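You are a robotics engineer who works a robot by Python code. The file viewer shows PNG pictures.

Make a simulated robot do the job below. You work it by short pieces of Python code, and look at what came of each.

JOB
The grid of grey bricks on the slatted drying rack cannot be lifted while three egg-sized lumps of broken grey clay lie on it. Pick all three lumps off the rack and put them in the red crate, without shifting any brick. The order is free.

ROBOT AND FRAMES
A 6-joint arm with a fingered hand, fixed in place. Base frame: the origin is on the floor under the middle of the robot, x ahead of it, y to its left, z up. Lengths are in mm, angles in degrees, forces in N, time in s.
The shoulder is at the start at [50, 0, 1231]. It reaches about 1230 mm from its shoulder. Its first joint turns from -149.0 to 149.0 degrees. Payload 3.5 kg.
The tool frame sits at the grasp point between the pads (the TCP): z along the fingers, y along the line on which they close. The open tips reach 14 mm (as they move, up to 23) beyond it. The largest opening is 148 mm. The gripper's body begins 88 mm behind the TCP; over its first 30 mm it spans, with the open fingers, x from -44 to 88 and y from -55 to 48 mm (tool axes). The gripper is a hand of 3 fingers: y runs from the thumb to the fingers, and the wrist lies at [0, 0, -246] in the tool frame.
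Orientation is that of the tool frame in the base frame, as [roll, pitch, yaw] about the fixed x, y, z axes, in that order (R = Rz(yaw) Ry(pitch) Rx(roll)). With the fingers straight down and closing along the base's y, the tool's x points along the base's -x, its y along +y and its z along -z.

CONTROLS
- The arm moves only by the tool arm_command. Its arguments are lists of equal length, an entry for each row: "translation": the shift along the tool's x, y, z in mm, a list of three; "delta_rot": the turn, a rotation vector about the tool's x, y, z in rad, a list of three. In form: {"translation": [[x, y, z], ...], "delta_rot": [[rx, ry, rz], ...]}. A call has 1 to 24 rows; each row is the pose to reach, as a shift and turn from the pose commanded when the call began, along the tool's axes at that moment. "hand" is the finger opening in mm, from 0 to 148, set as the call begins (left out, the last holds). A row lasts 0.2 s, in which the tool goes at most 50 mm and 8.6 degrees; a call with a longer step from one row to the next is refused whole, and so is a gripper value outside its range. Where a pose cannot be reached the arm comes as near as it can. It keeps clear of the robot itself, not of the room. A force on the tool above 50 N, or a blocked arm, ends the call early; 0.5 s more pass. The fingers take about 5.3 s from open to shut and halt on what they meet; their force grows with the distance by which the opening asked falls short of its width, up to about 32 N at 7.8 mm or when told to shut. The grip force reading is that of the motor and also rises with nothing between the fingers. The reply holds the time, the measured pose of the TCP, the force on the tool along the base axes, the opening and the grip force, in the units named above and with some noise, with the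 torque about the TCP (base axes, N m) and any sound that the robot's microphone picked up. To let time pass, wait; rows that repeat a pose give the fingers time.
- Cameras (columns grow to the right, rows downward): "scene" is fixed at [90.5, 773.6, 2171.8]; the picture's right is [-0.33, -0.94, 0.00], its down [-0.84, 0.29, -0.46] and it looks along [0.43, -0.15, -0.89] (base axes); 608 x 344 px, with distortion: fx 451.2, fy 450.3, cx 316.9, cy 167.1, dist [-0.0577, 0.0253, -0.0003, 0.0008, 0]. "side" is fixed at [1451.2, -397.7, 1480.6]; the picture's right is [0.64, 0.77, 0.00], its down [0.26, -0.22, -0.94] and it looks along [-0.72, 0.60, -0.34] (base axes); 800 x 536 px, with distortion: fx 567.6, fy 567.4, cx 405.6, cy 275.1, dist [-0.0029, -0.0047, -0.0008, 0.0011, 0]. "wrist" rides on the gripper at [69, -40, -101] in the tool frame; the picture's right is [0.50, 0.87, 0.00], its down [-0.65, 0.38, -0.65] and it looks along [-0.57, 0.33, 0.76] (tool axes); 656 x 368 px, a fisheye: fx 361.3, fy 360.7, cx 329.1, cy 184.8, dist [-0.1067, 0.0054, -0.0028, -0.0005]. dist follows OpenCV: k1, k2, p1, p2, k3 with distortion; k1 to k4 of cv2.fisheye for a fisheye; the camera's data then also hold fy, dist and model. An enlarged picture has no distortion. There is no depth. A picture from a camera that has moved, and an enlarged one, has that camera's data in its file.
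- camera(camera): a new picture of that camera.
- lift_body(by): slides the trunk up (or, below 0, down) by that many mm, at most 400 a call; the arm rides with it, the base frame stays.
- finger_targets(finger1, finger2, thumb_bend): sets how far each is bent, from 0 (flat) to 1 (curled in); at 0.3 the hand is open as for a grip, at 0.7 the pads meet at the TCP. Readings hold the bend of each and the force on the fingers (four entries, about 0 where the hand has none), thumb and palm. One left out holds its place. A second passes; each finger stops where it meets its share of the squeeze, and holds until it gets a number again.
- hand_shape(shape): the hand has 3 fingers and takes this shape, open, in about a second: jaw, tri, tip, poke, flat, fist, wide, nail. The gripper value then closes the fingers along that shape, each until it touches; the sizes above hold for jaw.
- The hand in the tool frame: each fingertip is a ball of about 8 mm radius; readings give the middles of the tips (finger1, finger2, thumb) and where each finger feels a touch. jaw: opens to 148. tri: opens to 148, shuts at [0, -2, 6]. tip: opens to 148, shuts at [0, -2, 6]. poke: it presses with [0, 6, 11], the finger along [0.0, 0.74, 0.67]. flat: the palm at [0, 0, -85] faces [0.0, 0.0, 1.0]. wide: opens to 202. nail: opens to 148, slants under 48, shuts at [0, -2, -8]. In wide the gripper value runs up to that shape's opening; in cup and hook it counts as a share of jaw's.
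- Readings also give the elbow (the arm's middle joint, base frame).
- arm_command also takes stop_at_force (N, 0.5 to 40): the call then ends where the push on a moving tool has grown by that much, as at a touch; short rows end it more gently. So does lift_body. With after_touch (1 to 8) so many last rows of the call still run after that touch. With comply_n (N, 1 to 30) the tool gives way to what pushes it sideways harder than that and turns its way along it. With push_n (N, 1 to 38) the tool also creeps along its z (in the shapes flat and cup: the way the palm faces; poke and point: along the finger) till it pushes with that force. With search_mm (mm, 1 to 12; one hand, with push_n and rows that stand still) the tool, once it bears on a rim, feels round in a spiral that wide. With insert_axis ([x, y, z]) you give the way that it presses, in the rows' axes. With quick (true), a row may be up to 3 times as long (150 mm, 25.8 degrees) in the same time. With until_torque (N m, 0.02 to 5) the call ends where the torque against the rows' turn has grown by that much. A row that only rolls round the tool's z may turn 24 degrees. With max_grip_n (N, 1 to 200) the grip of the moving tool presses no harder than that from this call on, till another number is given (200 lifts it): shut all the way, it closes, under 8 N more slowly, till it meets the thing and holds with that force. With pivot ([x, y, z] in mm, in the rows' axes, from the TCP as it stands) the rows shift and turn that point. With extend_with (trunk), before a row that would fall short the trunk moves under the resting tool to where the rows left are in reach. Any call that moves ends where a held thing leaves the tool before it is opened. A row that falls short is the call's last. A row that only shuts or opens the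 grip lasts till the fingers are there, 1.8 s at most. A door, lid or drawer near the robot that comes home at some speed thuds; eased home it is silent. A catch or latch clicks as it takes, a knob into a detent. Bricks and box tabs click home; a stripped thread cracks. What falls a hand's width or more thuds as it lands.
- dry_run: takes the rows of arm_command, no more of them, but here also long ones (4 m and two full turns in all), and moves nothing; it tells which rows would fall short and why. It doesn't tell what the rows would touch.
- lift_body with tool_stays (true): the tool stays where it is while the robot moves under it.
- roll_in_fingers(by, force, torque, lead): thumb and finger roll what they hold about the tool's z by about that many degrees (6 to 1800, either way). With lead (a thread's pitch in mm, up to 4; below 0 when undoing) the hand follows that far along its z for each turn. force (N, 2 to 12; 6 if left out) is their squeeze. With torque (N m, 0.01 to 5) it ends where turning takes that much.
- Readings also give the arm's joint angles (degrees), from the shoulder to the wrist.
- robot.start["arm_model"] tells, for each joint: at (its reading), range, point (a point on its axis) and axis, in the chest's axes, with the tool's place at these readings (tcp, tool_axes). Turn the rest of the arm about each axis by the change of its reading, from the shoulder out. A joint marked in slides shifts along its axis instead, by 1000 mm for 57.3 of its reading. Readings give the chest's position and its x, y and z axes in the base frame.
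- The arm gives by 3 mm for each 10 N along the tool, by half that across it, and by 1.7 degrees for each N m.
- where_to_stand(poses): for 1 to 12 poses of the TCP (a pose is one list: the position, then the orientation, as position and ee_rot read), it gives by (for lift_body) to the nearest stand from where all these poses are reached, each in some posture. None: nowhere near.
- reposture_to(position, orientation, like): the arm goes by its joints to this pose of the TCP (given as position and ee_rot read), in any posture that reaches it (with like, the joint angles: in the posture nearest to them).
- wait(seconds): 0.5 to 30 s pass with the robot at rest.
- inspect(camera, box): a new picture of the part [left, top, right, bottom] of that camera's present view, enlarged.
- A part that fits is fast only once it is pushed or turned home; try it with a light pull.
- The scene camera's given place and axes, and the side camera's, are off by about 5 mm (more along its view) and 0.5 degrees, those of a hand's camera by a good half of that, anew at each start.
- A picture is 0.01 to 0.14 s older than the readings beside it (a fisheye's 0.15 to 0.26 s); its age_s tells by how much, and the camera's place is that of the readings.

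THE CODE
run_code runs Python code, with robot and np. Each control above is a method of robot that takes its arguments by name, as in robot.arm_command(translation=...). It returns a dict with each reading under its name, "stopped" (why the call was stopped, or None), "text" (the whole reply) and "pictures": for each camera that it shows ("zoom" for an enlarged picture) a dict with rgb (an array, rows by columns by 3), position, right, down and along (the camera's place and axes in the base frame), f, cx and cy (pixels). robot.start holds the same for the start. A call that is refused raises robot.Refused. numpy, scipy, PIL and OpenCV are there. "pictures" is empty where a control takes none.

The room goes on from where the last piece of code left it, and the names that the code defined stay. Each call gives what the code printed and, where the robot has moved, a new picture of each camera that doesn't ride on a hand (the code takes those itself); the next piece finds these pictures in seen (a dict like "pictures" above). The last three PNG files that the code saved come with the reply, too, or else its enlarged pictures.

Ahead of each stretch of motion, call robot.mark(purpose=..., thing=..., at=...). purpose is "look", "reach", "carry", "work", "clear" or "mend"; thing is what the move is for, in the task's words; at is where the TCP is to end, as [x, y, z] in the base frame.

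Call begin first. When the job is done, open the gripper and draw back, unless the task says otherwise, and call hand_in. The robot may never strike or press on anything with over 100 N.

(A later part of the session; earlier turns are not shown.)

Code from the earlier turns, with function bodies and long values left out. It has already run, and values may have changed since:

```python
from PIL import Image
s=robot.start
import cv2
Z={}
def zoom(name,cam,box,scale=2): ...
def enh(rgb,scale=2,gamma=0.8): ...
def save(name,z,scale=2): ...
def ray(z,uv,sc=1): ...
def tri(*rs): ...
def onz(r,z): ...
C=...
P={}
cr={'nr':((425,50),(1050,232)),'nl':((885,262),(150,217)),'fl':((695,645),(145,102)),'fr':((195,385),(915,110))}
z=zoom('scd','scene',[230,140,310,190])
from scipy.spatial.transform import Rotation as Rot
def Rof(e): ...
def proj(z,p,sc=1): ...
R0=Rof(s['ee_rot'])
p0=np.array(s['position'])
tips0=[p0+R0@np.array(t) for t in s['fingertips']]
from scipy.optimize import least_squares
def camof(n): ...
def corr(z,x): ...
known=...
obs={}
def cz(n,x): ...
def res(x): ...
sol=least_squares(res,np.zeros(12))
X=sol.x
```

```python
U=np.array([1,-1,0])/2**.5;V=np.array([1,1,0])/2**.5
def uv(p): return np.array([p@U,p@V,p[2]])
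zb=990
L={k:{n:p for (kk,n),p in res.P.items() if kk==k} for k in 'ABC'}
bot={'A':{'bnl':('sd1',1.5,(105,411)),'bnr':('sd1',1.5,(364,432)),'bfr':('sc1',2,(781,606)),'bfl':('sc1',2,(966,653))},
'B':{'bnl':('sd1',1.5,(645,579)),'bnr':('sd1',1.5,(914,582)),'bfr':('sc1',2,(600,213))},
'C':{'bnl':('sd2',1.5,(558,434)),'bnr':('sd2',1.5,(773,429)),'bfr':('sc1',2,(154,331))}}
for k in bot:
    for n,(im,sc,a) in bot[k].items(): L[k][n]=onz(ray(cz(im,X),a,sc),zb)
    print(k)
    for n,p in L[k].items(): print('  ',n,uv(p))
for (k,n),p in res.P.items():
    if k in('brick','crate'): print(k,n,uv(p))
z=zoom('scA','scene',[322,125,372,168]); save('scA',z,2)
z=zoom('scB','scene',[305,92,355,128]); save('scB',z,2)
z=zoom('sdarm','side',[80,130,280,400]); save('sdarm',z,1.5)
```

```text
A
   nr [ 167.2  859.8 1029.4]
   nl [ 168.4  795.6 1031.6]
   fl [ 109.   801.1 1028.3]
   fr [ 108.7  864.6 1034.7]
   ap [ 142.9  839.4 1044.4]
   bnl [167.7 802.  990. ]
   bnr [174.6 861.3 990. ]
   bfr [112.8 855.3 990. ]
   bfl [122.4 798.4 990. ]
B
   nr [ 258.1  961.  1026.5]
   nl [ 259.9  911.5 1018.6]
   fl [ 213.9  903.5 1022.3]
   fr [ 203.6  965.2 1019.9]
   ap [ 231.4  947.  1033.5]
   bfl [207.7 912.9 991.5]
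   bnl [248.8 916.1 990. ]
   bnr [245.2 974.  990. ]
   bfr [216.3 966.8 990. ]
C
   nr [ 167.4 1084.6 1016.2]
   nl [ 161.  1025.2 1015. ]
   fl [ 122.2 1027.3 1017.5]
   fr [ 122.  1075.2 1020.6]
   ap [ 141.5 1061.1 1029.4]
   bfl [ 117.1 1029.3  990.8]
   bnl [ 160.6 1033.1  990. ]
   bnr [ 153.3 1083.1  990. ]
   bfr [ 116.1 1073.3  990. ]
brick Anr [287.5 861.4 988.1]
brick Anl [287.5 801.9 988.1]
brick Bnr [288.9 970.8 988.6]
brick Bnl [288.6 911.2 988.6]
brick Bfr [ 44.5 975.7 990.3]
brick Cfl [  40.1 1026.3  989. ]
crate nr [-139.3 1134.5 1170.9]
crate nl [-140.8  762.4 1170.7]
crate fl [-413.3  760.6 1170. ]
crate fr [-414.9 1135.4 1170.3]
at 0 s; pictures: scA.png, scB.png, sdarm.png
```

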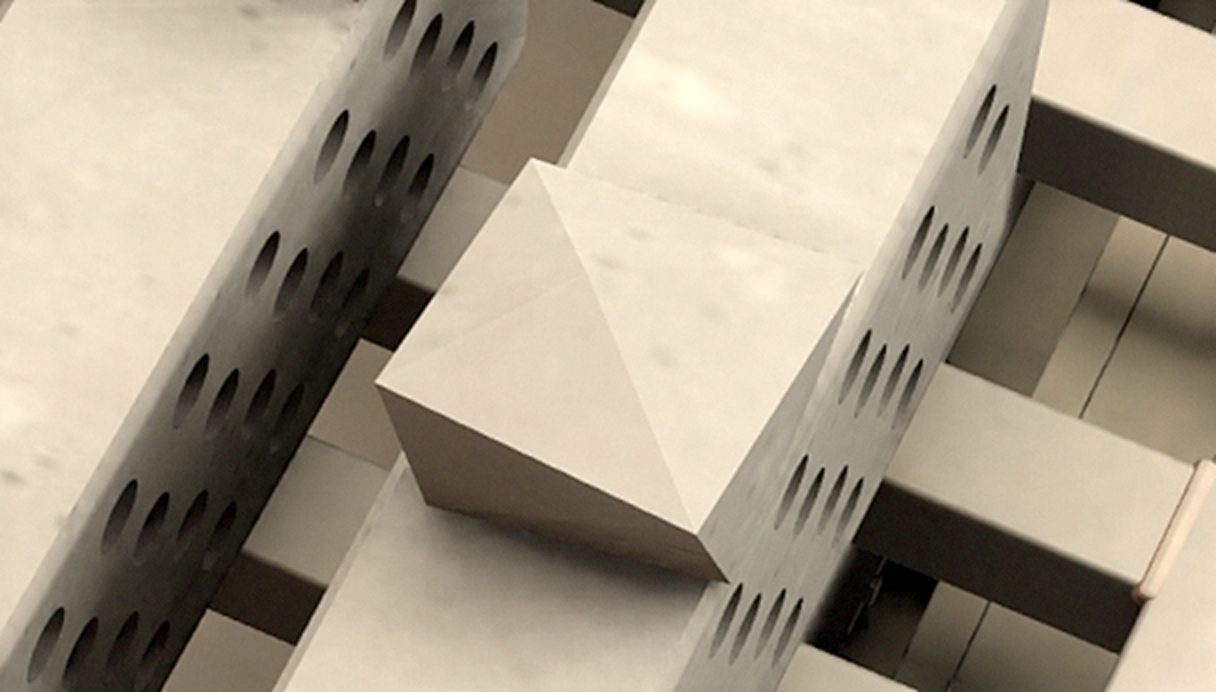

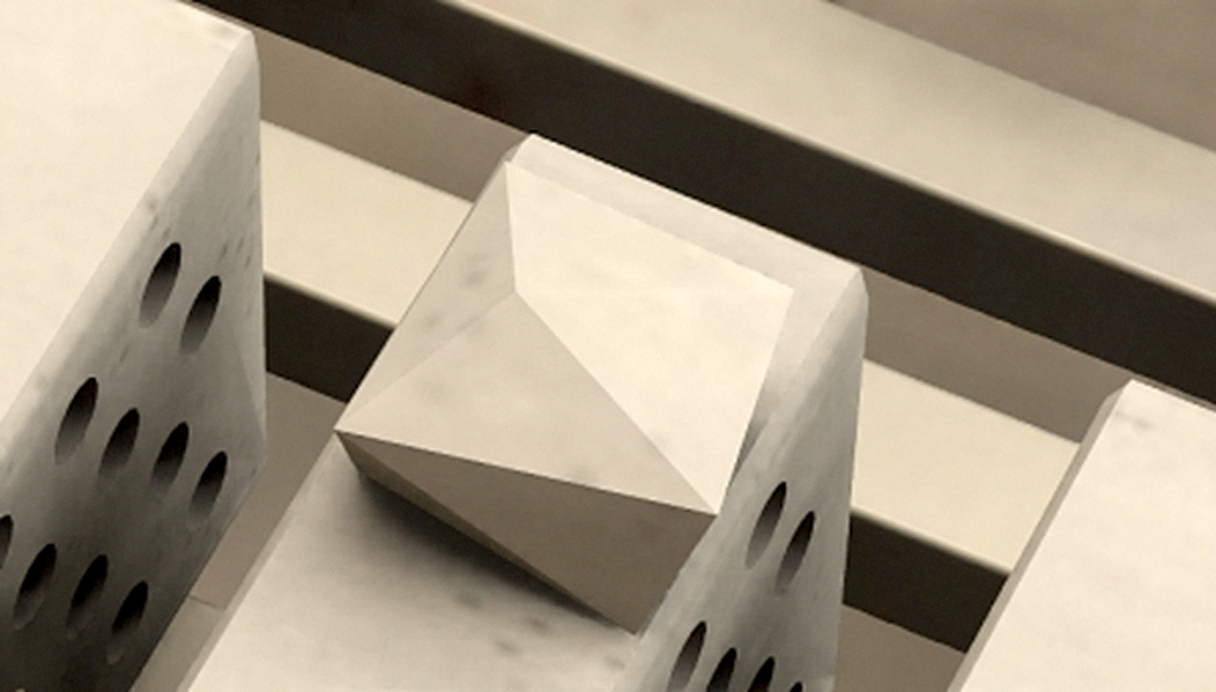

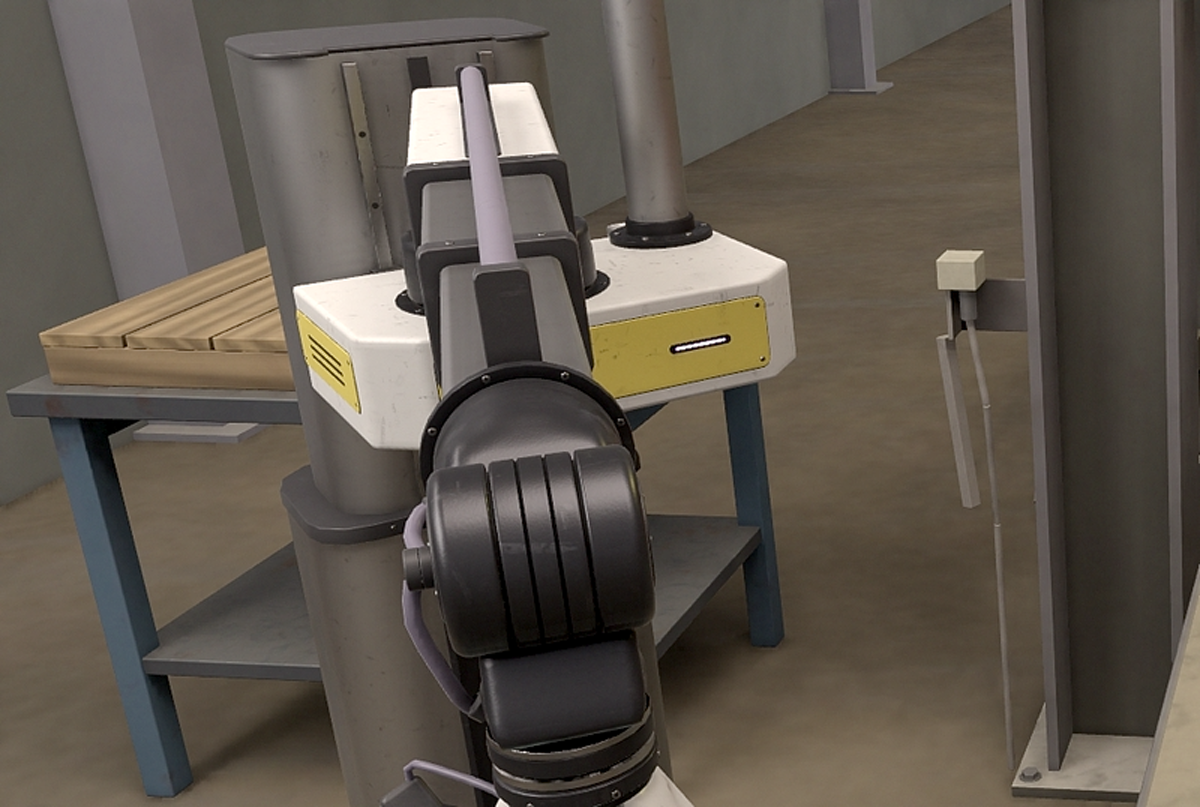

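```python
from scipy.spatial import ConvexHull
def xy(u,v,z=0): return u*U+v*V+np.array([0,0,z])
def section(pts,z):
    out=[]
    for i in range(len(pts)):
        for j in range(i):
            a,b=pts[i],pts[j]
            if (a[2]-z)*(b[2]-z)<0: out.append((a+(b-a)*(z-a[2])/(b[2]-a[2]))[:2])
    out=np.array(out);return out[ConvexHull(out).vertices]
def com(pts):
    h=ConvexHull(pts);c=pts.mean(0);m=0;s_=0
    for t in h.simplices:
        v=abs(np.linalg.det(pts[t]-c))/6;m+=v;s_=s_+v*(pts[t].sum(0)+c)/4
    return s_/m,m/1000
for k,zc in (('A',1010),('B',1005),('C',1004)):
    pts=np.array([uv(p) for p in L[k].values()])
    print(k,'com',com(pts));print(section(pts,zc))
    h=ConvexHull(pts);names=list(L[k])
    for t,e in zip(h.simplices,h.equations):
        if abs(e[2])<.7: print('   ',[names[i] for i in t],'az %.0f el %.0f'%(np.degrees(np.arctan2(e[1],e[0])),np.degrees(np.arcsin(e[2]))))
for v in (850,950,1050):
    for z in (1015,1205):
        p=xy(-270,v,z); print(p,robot.where_to_stand(poses=[list(map(float,p))+[180,0,135]])['text'])
print(robot.where_to_stand(poses=[list(map(float,xy(140,1050,1010)))+[180,0,135]])['text'])
```

```text
A com (array([ 141. ,  830.9, 1013.4]), np.float64(164.65540702572454))
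[[111.  859.4]
 [110.8 827. ]
 [115.4 799.8]
 [144.5 797.1]
 [168.  798.9]
 [171.6 829.7]
 [170.9 860.6]
 [145.1 862.8]]
    ['bnl', 'nl', 'bnr'] az -7 el -2
    ['bfr', 'bnr', 'fr'] az 96 el -12
    ['nr', 'bnr', 'fr'] az 85 el 3
    ['nr', 'nl', 'bnr'] az 1 el 11
    ['fl', 'bfr', 'fr'] az 180 el -5
    ['bfl', 'fl', 'bfr'] az -170 el -18
    ['bfl', 'bnl', 'nl'] az -85 el -9
    ['bfl', 'fl', 'nl'] az -95 el 2
B com (array([ 231.1,  939.1, 1009. ]), np.float64(90.64832453010708))
[[205.8 937.8]
 [210.4 908.8]
 [232.6 910.2]
 [254.6 913.7]
 [252.9 941.2]
 [250.5 968.7]
 [224.3 969.6]
 [209.9 966. ]]
    ['bnl', 'fl', 'nl'] az -81 el -12
    ['bnr', 'bnl', 'nl'] az 4 el -21
    ['bfl', 'fl', 'fr'] az -171 el 9
    ['bfl', 'bnl', 'fl'] az -86 el -18
    ['nr', 'bnr', 'nl'] az 5 el -18
    ['nr', 'bnr', 'fr'] az 88 el 19
    ['bfr', 'bnr', 'fr'] az 104 el -3
    ['bfr', 'bfl', 'fr'] az 172 el -22
C com (array([ 141.2, 1054.5, 1006.2]), np.float64(68.21873923035211))
[[ 164.2 1060.6]
 [ 160.8 1083.9]
 [ 139.  1079.5]
 [ 118.8 1074.2]
 [ 119.2 1049.9]
 [ 119.6 1028.3]
 [ 141.  1027.1]
 [ 160.8 1028.7]]
    ['bnl', 'nl', 'nr'] az -6 el -3
    ['fr', 'fl', 'bfr'] az -179 el 11
    ['bnr', 'bnl', 'nr'] az 8 el -28
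    ['bnr', 'fr', 'bfr'] az 105 el -1
    ['bnr', 'fr', 'nr'] az 101 el 3
    ['bfl', 'fl', 'bfr'] az -179 el 11
    ['bfl', 'fl', 'nl'] az -93 el -3
    ['bfl', 'bnl', 'nl'] az -85 el -17
[ 410.1  792.  1015. ] by: None
[ 410.1  792.  1205. ] by: None
[ 480.8  862.7 1015. ] by: None
[ 480.8  862.7 1205. ] by: None
[ 551.5  933.4 1015. ] by: None
[ 551.5  933.4 1205. ] by: None
by: None
at 0 s; pictures: scene, side
```

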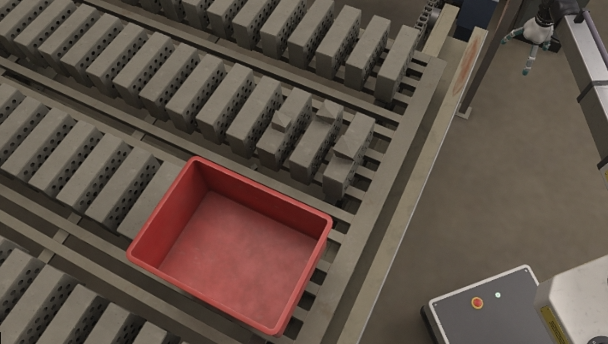

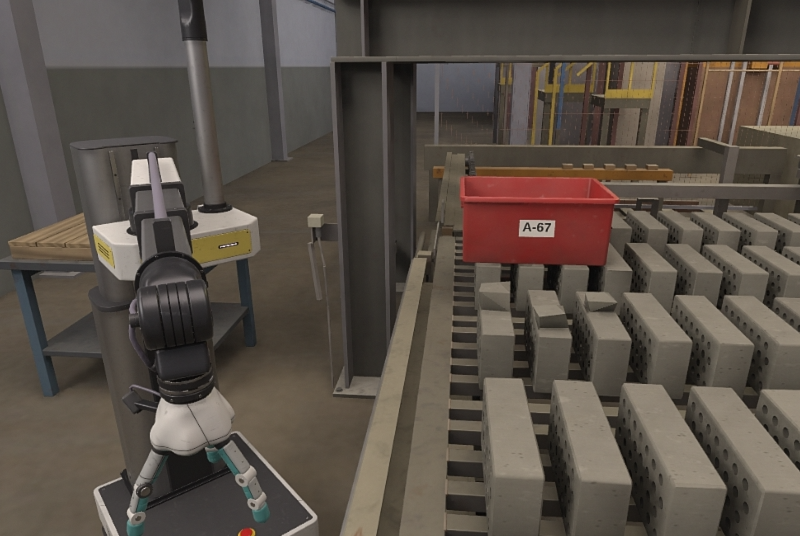

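```python
cmdp=np.array([852.2,-227.0,985.5]);cmdR=Rof([180,0,180])
def rel(ps,Rs,p0=None,R0=None):
    p0=cmdp if p0 is None else p0;R0=cmdR if R0 is None else R0
    return dict(translation=[(R0.T@(p-p0)).tolist() for p in ps],delta_rot=[Rot.from_matrix(R0.T@R).as_rotvec().tolist() for R in Rs])
for az in (39,64):
  for r in (800,900,960,980,990,1000,1010,1030):
    p=np.array([50+r*np.cos(np.radians(az)),r*np.sin(np.radians(az)),985.5])
    print(az,r,robot.dry_run(**rel([p],[Rof([180,0,135])]))['text'].split('\n')[0])
print(robot.where_to_stand(poses=[[480,862,985.5,180,0,135]])['text'])
print(robot.where_to_stand(poses=[[480,862,1185.5,180,0,135]])['text'])
```

```text
39 800 every row is in reach
39 900 every row is in reach
39 960 every row is in reach
39 980 every row is in reach
39 990 every row is in reach
39 1000 would fall short: row 1 (row 1: joint 2, 3 at its end (1 is at the shoulder); short by 12.0 mm and 1.0 degrees; no clear posture reaches the last pose from here; with extend_with the robot looks for a place from which the rows are in reach)
39 1010 would fall short: row 1 (row 1: joint 2, 3 at its end (1 is at the shoulder); short by 28.0 mm and 1.0 degrees; no clear posture reaches the last pose from here; with extend_with the robot looks for a place from which the rows are in reach)
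39 1030 would fall short: row 1 (row 1: joint 2, 3 at its end (1 is at the shoulder); short by 62.0 mm and 3.0 degrees; no clear posture reaches the last pose from here; with extend_with the robot looks for a place from which the rows are in reach)
64 800 every row is in reach
64 900 every row is in reach
64 960 every row is in reach
64 980 every row is in reach
64 990 every row is in reach
64 1000 would fall short: row 1 (row 1: joint 2, 3 at its end (1 is at the shoulder); short by 9.0 mm and 0.0 degrees; no clear posture reaches the last pose from here; with extend_with the robot looks for a place from which the rows are in reach)
64 1010 would fall short: row 1 (row 1: joint 2, 3 at its end (1 is at the shoulder); short by 24.0 mm and 1.0 degrees; no clear posture reaches the last pose from here; with extend_with the robot looks for a place from which the rows are in reach)
64 1030 would fall short: row 1 (row 1: joint 2, 3 at its end (1 is at the shoulder); short by 49.0 mm and 2.0 degrees; no clear posture reaches the last pose from here; with extend_with the robot looks for a place from which the rows are in reach)
by: None
by: None
at 0 s; pictures: scene, side
```

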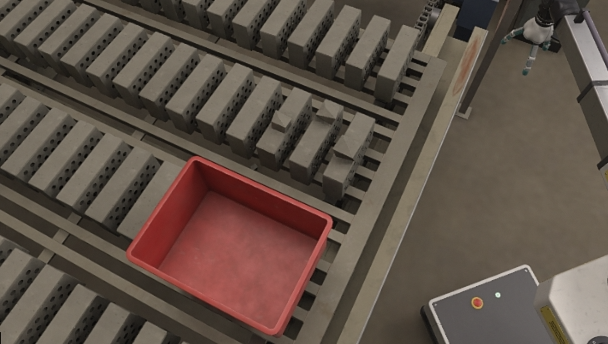

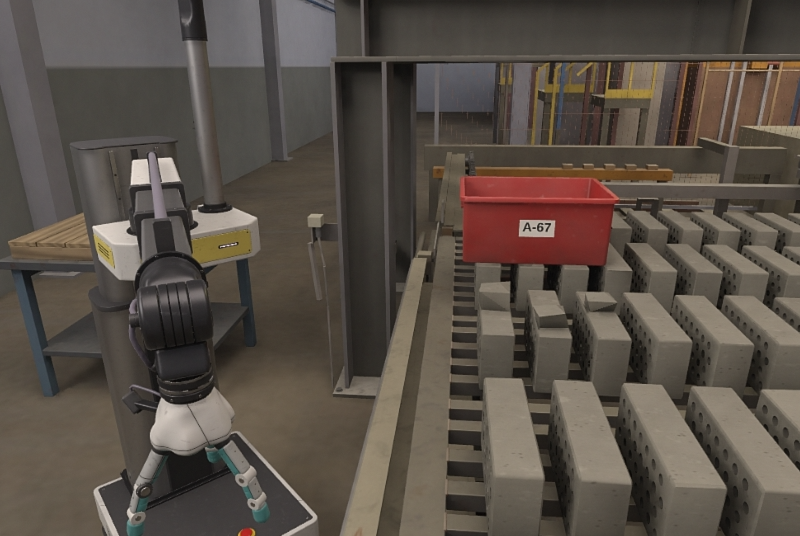

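```python
WL=245.6
def Rg(yaw,tilt=0):
    return Rot.from_rotvec(U*np.radians(tilt)).as_matrix()@Rof([180,0,yaw])
def profile(n,ramp):
    w=np.array([min(1,(i+.7)/ramp,(n-i-.3)/ramp) for i in range(n)]);return np.cumsum(w)/w.sum()
def plan(pxy,R1,step=44,ramp=3,nmin=2):
    W0=cmdp-cmdR[:,2]*WL
    W1=np.array(pxy,float)-R1[:,2]*WL;W1[2]=W0[2]
    rv=Rot.from_matrix(cmdR.T@R1).as_rotvec()
    for n in range(nmin,25):
        ss=profile(n,ramp)
        Rs=[cmdR@Rot.from_rotvec(rv*t).as_matrix() for t in ss]
        ps=[W0+(W1-W0)*t+R[:,2]*WL for t,R in zip(ss,Rs)]
        d=np.linalg.norm(np.diff([cmdp]+ps,axis=0),axis=1).max()
        a=np.degrees(np.linalg.norm(rv))*np.diff([0]+list(ss)).max()
        if d<=step and a<=7: break
    return ps,Rs
def show(r):
    for k in ('stopped','time','position','ee_rot','wrist_force','moment','opening','finger_force','bend','finger forces','fingertips','trunk travel left (down, up)'):
        print(k,r.get(k),end='; ')
    print()
def go(pxy,R1,step=44,ramp=3,nmin=2,**kw):
    global cmdp,cmdR
    ps,Rs=plan(pxy,R1,step,ramp,nmin);a=rel(ps,Rs)
    t=robot.dry_run(**a)['text']
    assert t.startswith('every row'),t
    r=robot.arm_command(**a,**kw)
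    if r['stopped']: cmdp=np.array(r['position']);cmdR=Rof(r['ee_rot'])
    else: cmdp,cmdR=ps[-1],Rs[-1]
    return r
def lift(by,**kw):
    global cmdp
    r=robot.lift_body(by=float(by),**kw)
    if r['stopped']: cmdp=np.array([cmdp[0],cmdp[1],r['position'][2]])
    else: cmdp=cmdp+[0,0,by]
    return r
RC=Rg(135,7.5);print(RC[:,2])
tC=xy(141.2,1044.5,1012)
ps,Rs=plan(tC,RC);print(len(ps),ps[-1],robot.dry_run(**rel(ps,Rs))['text'])
assert RC[:,2]@V>0
robot.mark(purpose='reach',thing='far lump of broken grey clay',at=tC.tolist())
r=lift(105);print(r['text'])
r=go(tC,RC,hand=90);print(r['text']);print(cmdp)
r1=r
w=robot.camera(camera='wrist')['pictures']['wrist'];Z['w1']=w
Image.fromarray(enh(w['rgb'],2)).save('w1.png')
z=zoom('sdh1','side',[520,215,700,335]); save('sdh1',z,1.5)
z=zoom('sch1','scene',[230,70,350,150]); save('sch1',z,2)
```

```text
[ 0.1  0.1 -1. ]
23 [838.4 638.7 987.6] every row is in reach
fingertips at the last pose, as now bent (base frame): [[817.0, 718.0, 987.0], [918.0, 618.0, 987.0], [781.0, 582.0, 971.0]]
time: 1.6
position: [852.9, -227.3, 1091.4]
ee_rot: [180.0, 0.0, 180.0]
wrist_force: [-0.6, -0.4, -0.3]
moment: [-0.02, 0.01, -0.02]
opening: 147.8
finger_force: 0.0
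shape: jaw
bend: [0.3, 0.3, 0.3]
finger forces: [0.0, 0.1, 0.0, 0.0, 0.1, 0.0]
fingertips: [[70.7, 41.1, 5.4], [-70.6, 41.2, 6.3], [0.2, -81.6, 5.8]]
joint angles: [15.8, 0.0, 10.1, 12.5, 0.0, -90.0, -105.8]
elbow: [754.5, -201.1, 1334.7]
trunk travel left (down, up): [-851.0, 119.0]
chest position: [-0.2, 0.2, 1337.1]
chest axes: [[1.0, 0.0, 0.0001], [0.0, 1.0, 0.0], [-0.0001, 0.0, 1.0]]
time: 6.5
position: [839.4, 638.7, 1091.4]
ee_rot: [172.7, 0.3, 134.9]
wrist_force: [-0.1, -0.9, -0.3]
moment: [-0.01, 0.0, 0.01]
opening: 90.5
finger_force: 0.0
shape: jaw
bend: [0.46, 0.46, 0.46]
finger forces: [0.1, 0.0, 0.0, 0.0, 0.0, 0.1]
fingertips: [[45.9, 27.2, 6.0], [-46.5, 27.2, 5.4], [-0.3, -53.1, 5.6]]
joint angles: [-38.9, 0.0, 15.3, 15.9, 0.6, -82.7, -6.2]
elbow: [738.7, 555.0, 1336.1]
joints allow a turn about the tool's z of: [170.0, -160.0]
trunk travel left (down, up): [-851.0, 119.0]
chest position: [-0.8, -0.8, 1336.4]
chest axes: [[1.0, 0.0, -0.0001], [0.0, 1.0, -0.0002], [0.0001, 0.0002, 1.0]]
[ 838.4  638.7 1092.6]
at 7 s; pictures: scene, side, w1.png, sdh1.png, sch1.png
```

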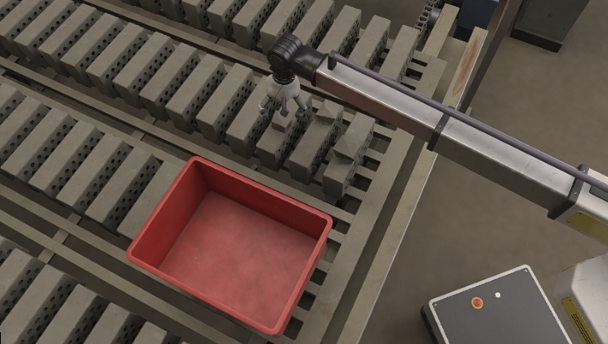

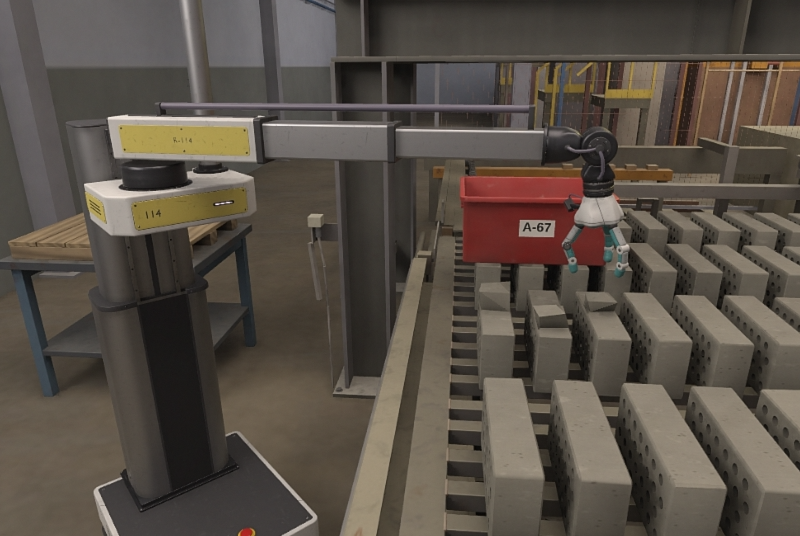

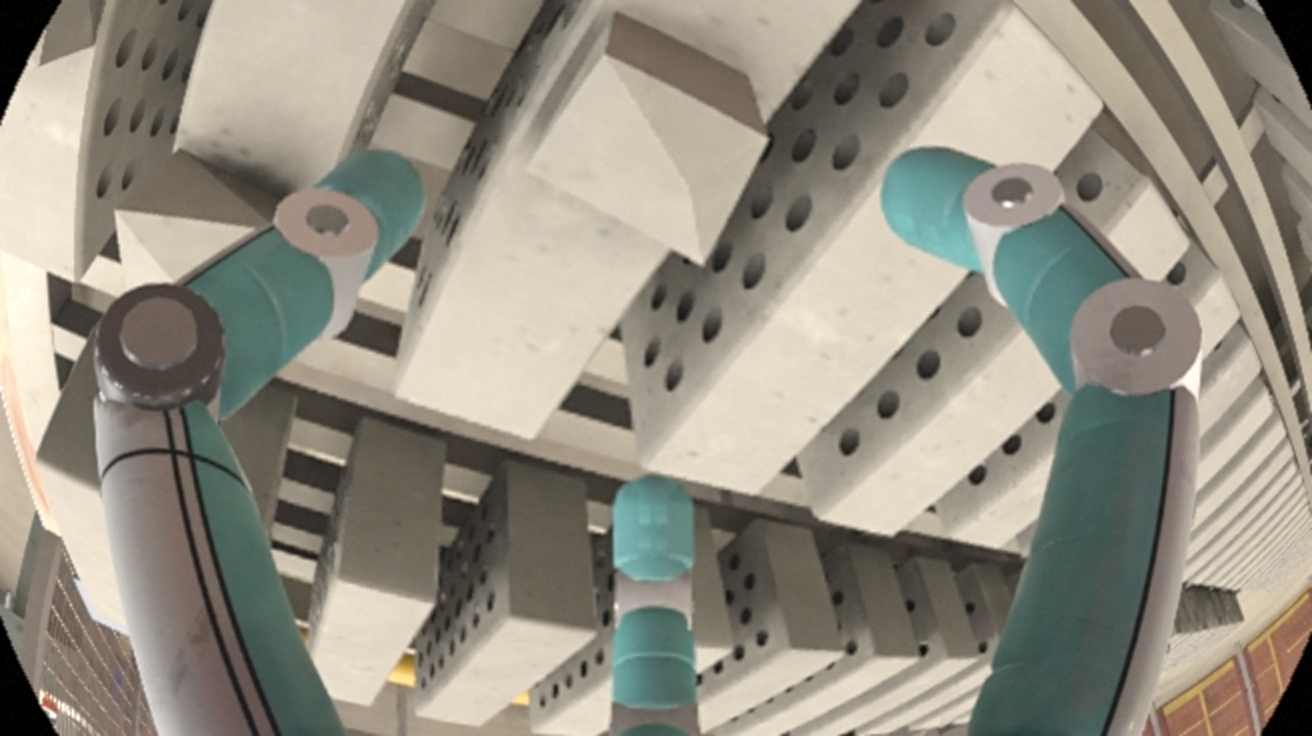

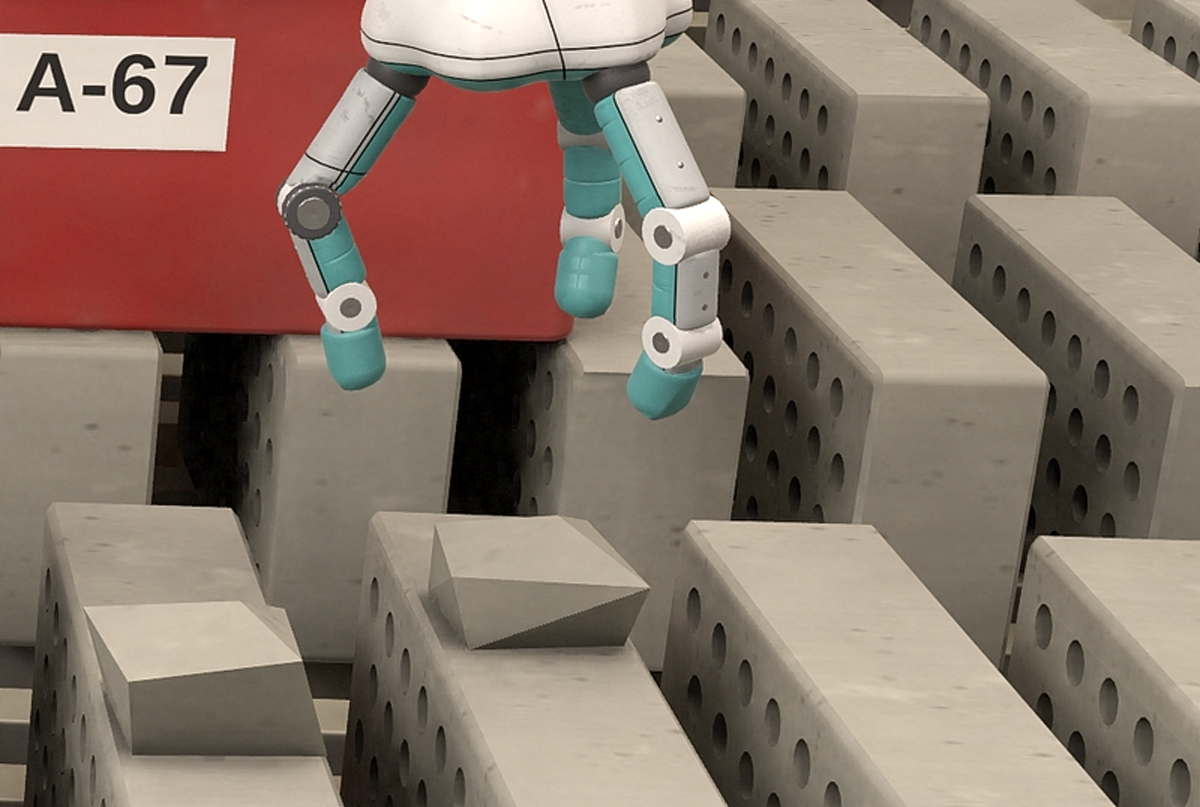

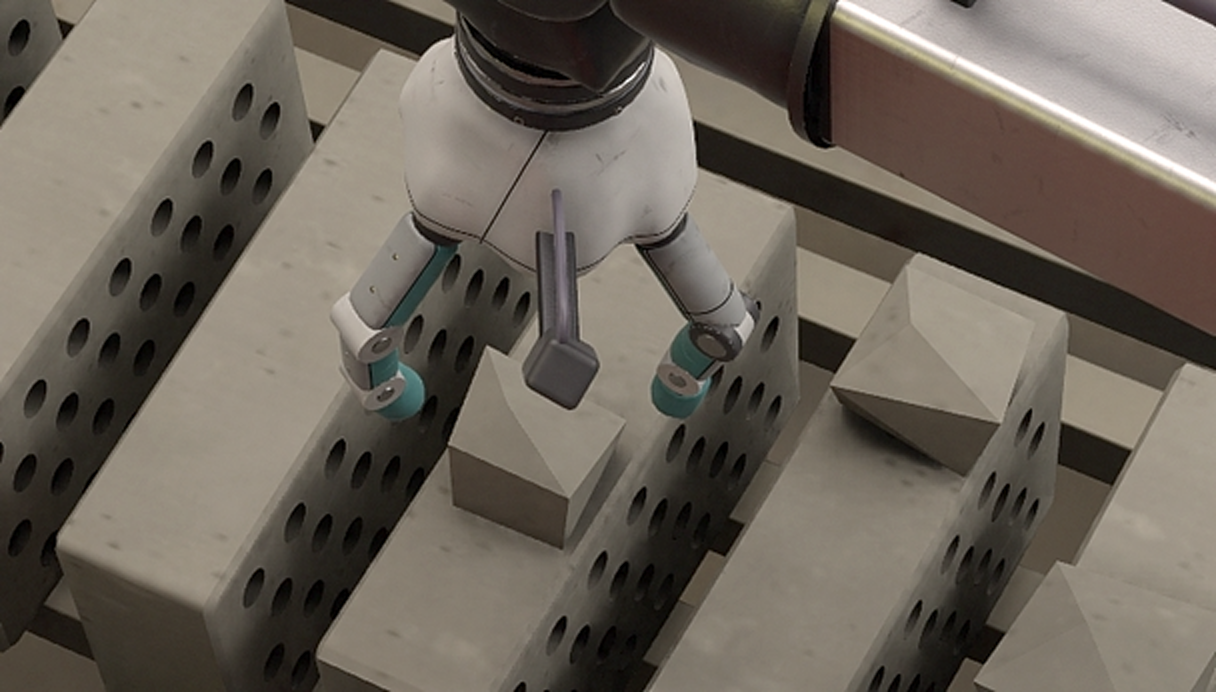

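```python
_ray=ray
def ray(z,uv_,sc=1):
    if z.get('model') is None: return _ray(z,uv_,sc)
    u=(uv_[0]+.5)/sc-.5; v=(uv_[1]+.5)/sc-.5
    K=np.array([[z['f'],0,z['cx']],[0,z['fy'],z['cy']],[0,0,1]])
    pt=np.array([[[u,v]]],float)
    n=(cv2.fisheye.undistortPoints(pt,K,np.array(z['dist'])) if z['model']=='fisheye' else cv2.undistortPoints(pt,K,np.array(z['dist'])))[0,0]
    d=np.array(z['along'])+np.array(z['right'])*n[0]+np.array(z['down'])*n[1]
    return np.array(z['position'],float),d/np.linalg.norm(d)
def tipsof(r): return [np.array(r['position'])+Rof(r['ee_rot'])@np.array(t) for t in r['fingertips']]
t1=tipsof(r1)
for t in t1: print(uv(t),proj(cz('sdh1',X),t,1.5),proj(cz('sch1',X),t,2))
wo={'fl':(606,54),'fr':(767,135),'nr':(704,264),'nl':(528,167),'bfl':(617,14),'ap':(688,188)}
for n,a in wo.items():
    print(n,uv(L['C'][n]),uv(onz(ray(Z['w1'],a,2),L['C'][n][2])))
    obs[('C',n)]=obs[('C',n)][:2]+[('w1',2,a)]
known=known[:6]+[('sdh1',1.5,(585,290),t1[0]),('sdh1',1.5,(658,390),t1[1]),('sdh1',1.5,(357,363),t1[2]),('sch1',2,(403,399),t1[0]),('sch1',2,(675,396),t1[2])]
def cz(n,x):
    c=camof(n);return corr(Z[n],x[:6] if c=='scene' else (x[6:12] if c=='side' else x[12:18]))
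def res(x):
    r=list(x[:3]/4)+list(x[3:6]/.4)+list(x[6:9]/4)+list(x[9:12]/.4)+list(x[12:15]/2.5)+list(x[15:18]/.3)
    for n,sc,a,p in known:
        o,d=ray(cz(n,x),a,sc); r+=list((o+d*((p-o)@d)-p)/1.2)
    PP={}
    for k,l in obs.items():
        p,e=tri(*[ray(cz(n,x),a,sc) for n,sc,a in l]);PP[k]=p
        for ee in e: r+=list(ee/(2 if k[0]=='crate' else .6))
    zs=np.array([p[2] for k,p in PP.items() if k[0]=='brick']); r+=list((zs-zs.mean())/1.0)
    zs=np.array([p[2] for k,p in PP.items() if k[0]=='crate']); r+=list((zs-zs.mean())/1.0)
    res.P=PP
    return np.array(r)
sol=least_squares(res,np.r_[X,np.zeros(6)]);X=sol.x;res(X)
print(np.round(X,2).tolist(),sol.cost)
for k,p in res.P.items(): print(k,uv(p),uv(p-L[k[0]][k[1]]) if k[0] in L else '')
z=zoom('sdarm1','side',[480,100,680,290]); save('sdarm1',z,1.5)
print(proj(cz('sdarm1',X),cmdp-cmdR[:,2]*WL,1.5),proj(cz('sdarm1',X),cmdp-cmdR[:,2]*WL-[0,0,50],1.5))
```

```text
[  96.1 1073.  1088.7] [586.7 295.6] [397.1 395.2]
[ 188.5 1072.8 1089.7] [658.8 389.1] [528.  190.6]
[ 142.2  993.2 1079.1] [359.4 363.5] [673.8 393.9]
fl [ 122.2 1027.3 1017.5] [ 120.1 1028.2 1017.5]
fr [ 122.  1075.2 1020.6] [ 119.8 1075.8 1020.6]
nr [ 167.4 1084.6 1016.2] [ 166.4 1086.  1016.2]
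nl [ 161.  1025.2 1015. ] [ 159.4 1025.5 1015. ]
bfl [ 117.1 1029.3  990.8] [ 114.9 1030.1  990.8]
ap [ 141.5 1061.1 1029.4] [ 140.2 1062.1 1029.4]
[5.21, 3.01, -0.05, 0.48, -0.08, 0.11, -1.57, 4.62, 3.22, -0.35, -0.14, 0.38, 1.84, -1.19, -1.16, -0.06, -0.02, 0.01] 18.689029667821842
('A', 'nr') [ 167.4  860.6 1029.2] [ 0.2  0.8 -0.2]
('A', 'nl') [ 168.5  796.4 1031.4] [ 0.1  0.7 -0.2]
('A', 'fl') [ 109.1  801.9 1028.1] [ 0.1  0.8 -0.2]
('A', 'fr') [ 108.9  865.4 1034.4] [ 0.1  0.8 -0.2]
('A', 'ap') [ 143.   840.1 1044.2] [ 0.1  0.8 -0.2]
('B', 'nr') [ 258.3  961.7 1026.3] [ 0.3  0.7 -0.2]
('B', 'nl') [ 260.1  912.2 1018.4] [ 0.2  0.7 -0.2]
('B', 'fl') [ 214.1  904.2 1022.1] [ 0.2  0.7 -0.2]
('B', 'fr') [ 203.9  966.  1019.7] [ 0.2  0.8 -0.2]
('B', 'ap') [ 231.7  947.8 1033.3] [ 0.3  0.8 -0.2]
('B', 'bfl') [207.9 913.7 991.3] [ 0.2  0.8 -0.2]
('C', 'nr') [ 167.8 1085.6 1016.1] [ 0.5  1.  -0.1]
('C', 'nl') [ 161.2 1026.  1014.8] [ 0.3  0.7 -0.2]
('C', 'fl') [ 122.3 1028.3 1017.2] [ 0.1  1.  -0.3]
('C', 'fr') [ 122.1 1076.  1020.3] [ 0.1  0.9 -0.3]
('C', 'ap') [ 141.9 1062.  1029.2] [ 0.4  0.9 -0.2]
('C', 'bfl') [ 117.2 1030.2  990.5] [ 0.1  1.  -0.3]
('brick', 'Anr') [287.7 862.1 987.9] 
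('brick', 'Anl') [287.6 802.6 987.9] 
('brick', 'Bnr') [289.2 971.5 988.4] 
('brick', 'Bnl') [288.8 911.9 988.4] 
('brick', 'Bfr') [ 44.7 976.6 990. ] 
('brick', 'Cfl') [  40.3 1027.3  988.7] 
('crate', 'nr') [-139.1 1135.7 1170.7] 
('crate', 'nl') [-140.9  763.3 1170.4] 
('crate', 'fl') [-413.7  761.7 1169.6] 
('crate', 'fr') [-415.1 1137.  1169.9] 
[669.9 193.1] [657.8 301.5]
at 7 s; pictures: sdarm1.png
```

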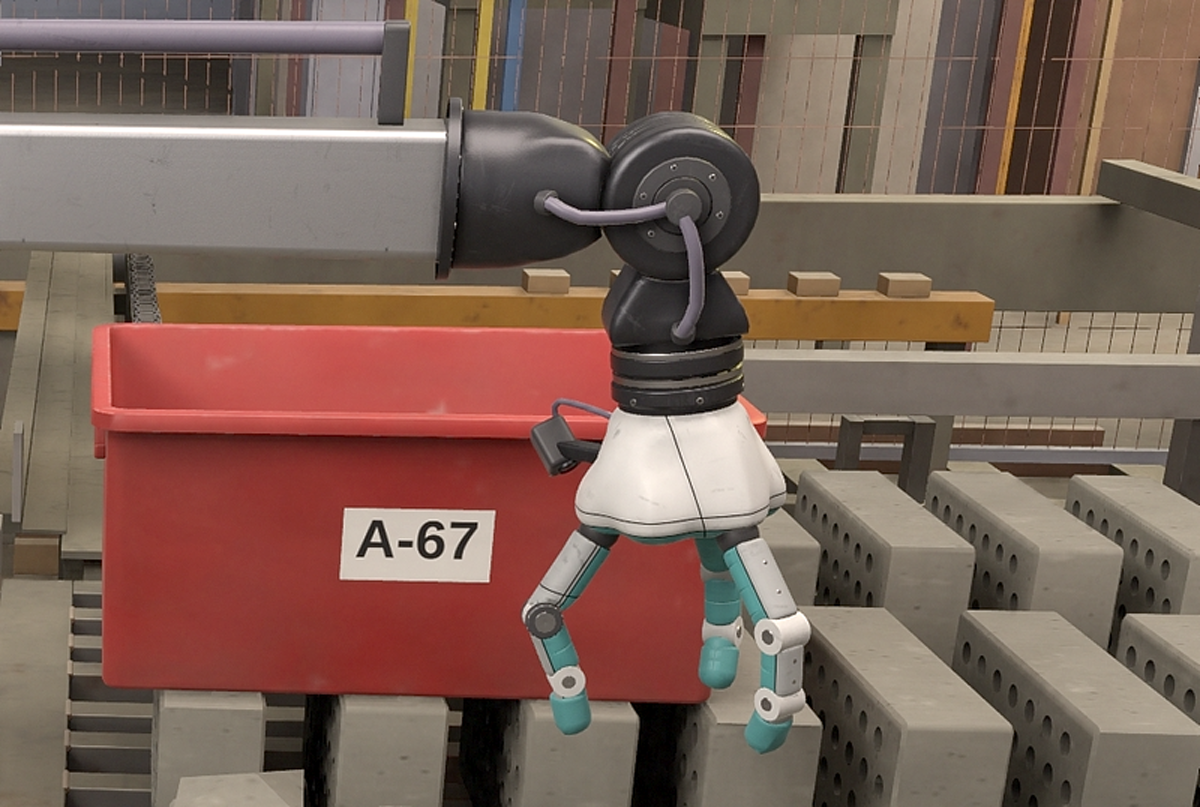

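```python
robot.mark(purpose='reach',thing='far lump of broken grey clay',at=[cmdp[0],cmdp[1],1010.5])
r=lift(-82,stop_at_force=6);show(r)
for t in tipsof(r): print(uv(t))
def look(tag,sdbox=None,scbox=None):
    w=robot.camera(camera='wrist')['pictures']['wrist'];Z['w'+tag]=w
    Image.fromarray(enh(w['rgb'],1.5)).save('w'+tag+'.png')
    if sdbox: z=zoom('sd'+tag,'side',sdbox); save('sd'+tag,z,1.5)
    if scbox: z=zoom('sc'+tag,'scene',scbox); save('sc'+tag,z,2)
look('g1',[530,250,680,350],[240,85,330,145])
```

```text
stopped None; time 12.1; position [839.6, 639.4, 1011.4]; ee_rot [172.7, 0.3, 134.9]; wrist_force [-0.5, 0.4, -0.2]; moment [0.0, 0.01, -0.01]; opening 90.5; finger_force 0.1; bend [0.46, 0.46, 0.46]; finger forces [0.1, 0.0, 0.1, 0.0, 0.0, 0.0]; fingertips [[45.9, 27.2, 6.0], [-46.5, 27.2, 5.4], [-0.3, -53.1, 5.6]]; trunk travel left (down, up) [-769.0, 201.0]; 
[  95.7 1073.6 1008.7]
[ 188.1 1073.4 1009.7]
[141.8 993.9 999.1]
at 12 s; pictures: scene, side, wg1.png, sdg1.png, scg1.png
```

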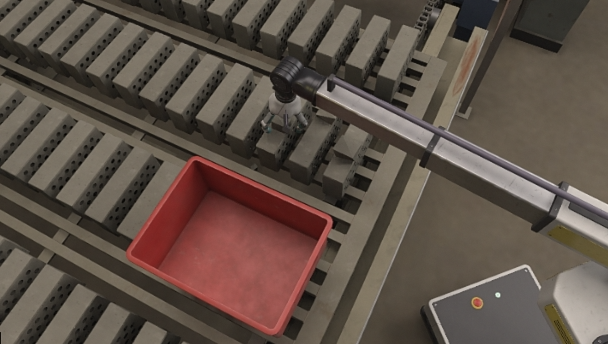

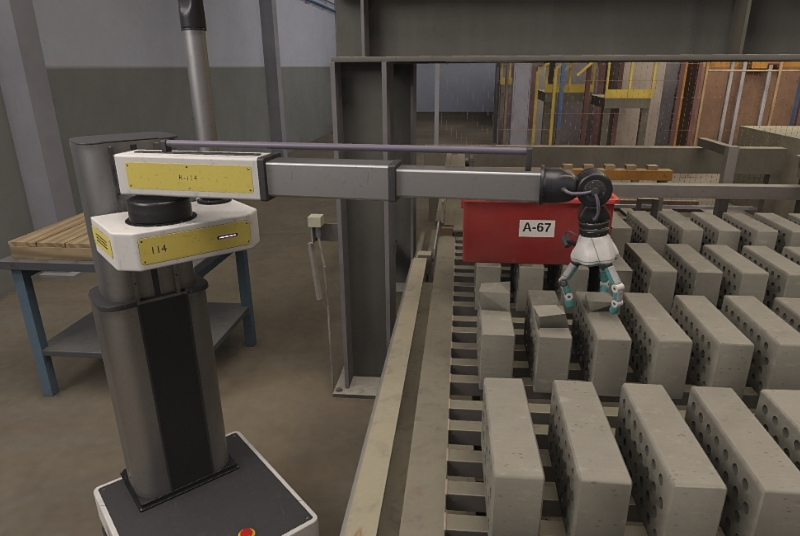

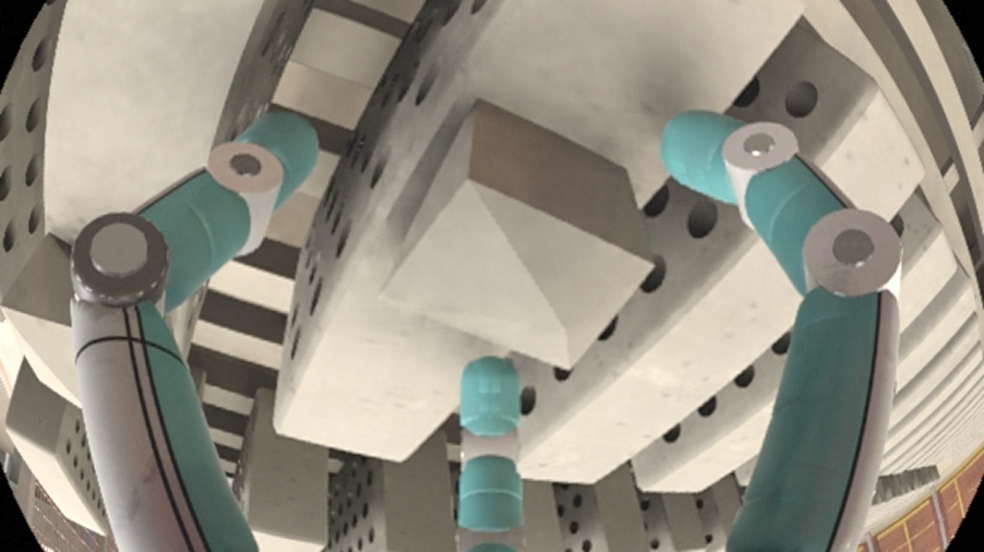

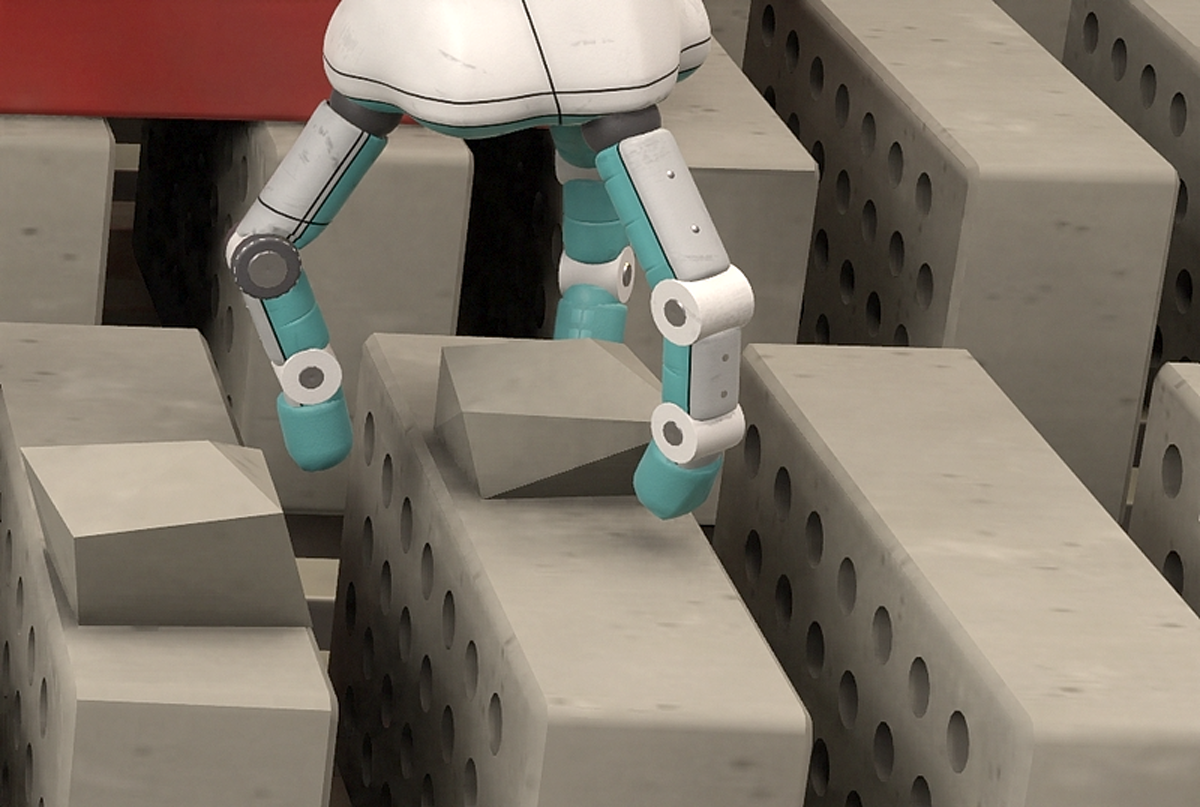

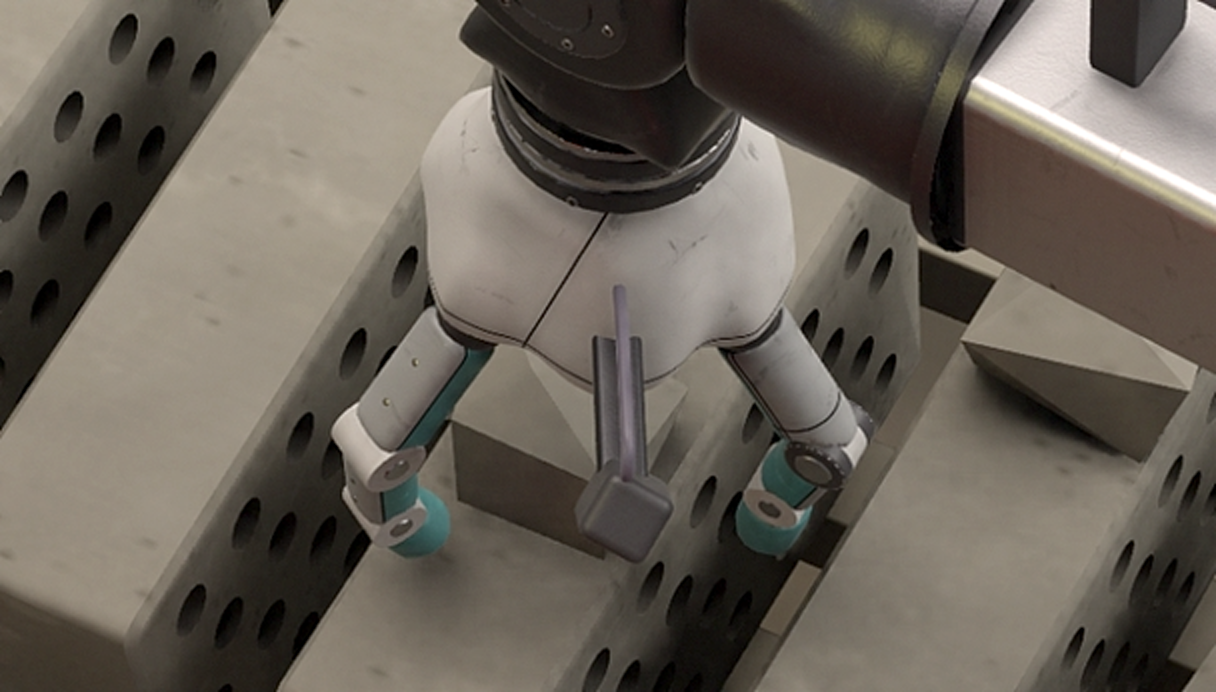

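```python
def hand(v,n=1,**kw): return robot.arm_command(translation=[[0,0,0]]*n,delta_rot=[[0,0,0]]*n,hand=v,**kw)
r=hand(0,1,max_grip_n=12);print(r['text'])
for t in tipsof(r): print(uv(t))
look('g2',[530,250,680,350])
```

```text
time: 14.9
position: [839.5, 639.3, 1011.7]
ee_rot: [172.6, 0.1, 135.1]
wrist_force: [0.0, 0.1, 1.1]
mean force: [-0.09, 0.13, 0.12]
moment: [0.06, -0.01, 0.0]
opening: 41.6
finger_force: 11.9
shape: jaw
bend: [0.57, 0.58, 0.61]
finger forces: [10.7, 9.8, 0.0, 0.1, 8.1, 0.0]
fingertips: [[29.1, 14.9, 6.7], [-27.6, 14.3, 5.4], [0.1, -21.6, 5.1]]
touch: [[23.0, 15.1, 7.5], [-23.0, 15.5, 6.2], [-0.1, -16.7, 3.5]]
joint angles: [-38.8, 0.0, 15.3, 15.9, 0.7, -82.6, -6.2]
elbow: [738.5, 557.3, 1254.4]
joints allow a turn about the tool's z of: [170.0, -160.0]
trunk travel left (down, up): [-769.0, 201.0]
chest position: [-0.6, 0.7, 1254.4]
chest axes: [[1.0, 0.0, 0.0], [0.0, 1.0, -0.0001], [0.0, 0.0001, 1.0]]
[ 112.4 1061.3 1006.9]
[ 169.1 1060.6 1008.2]
[ 141.5 1024.9 1003.9]
at 15 s; pictures: scene, side, wg2.png, sdg2.png
```

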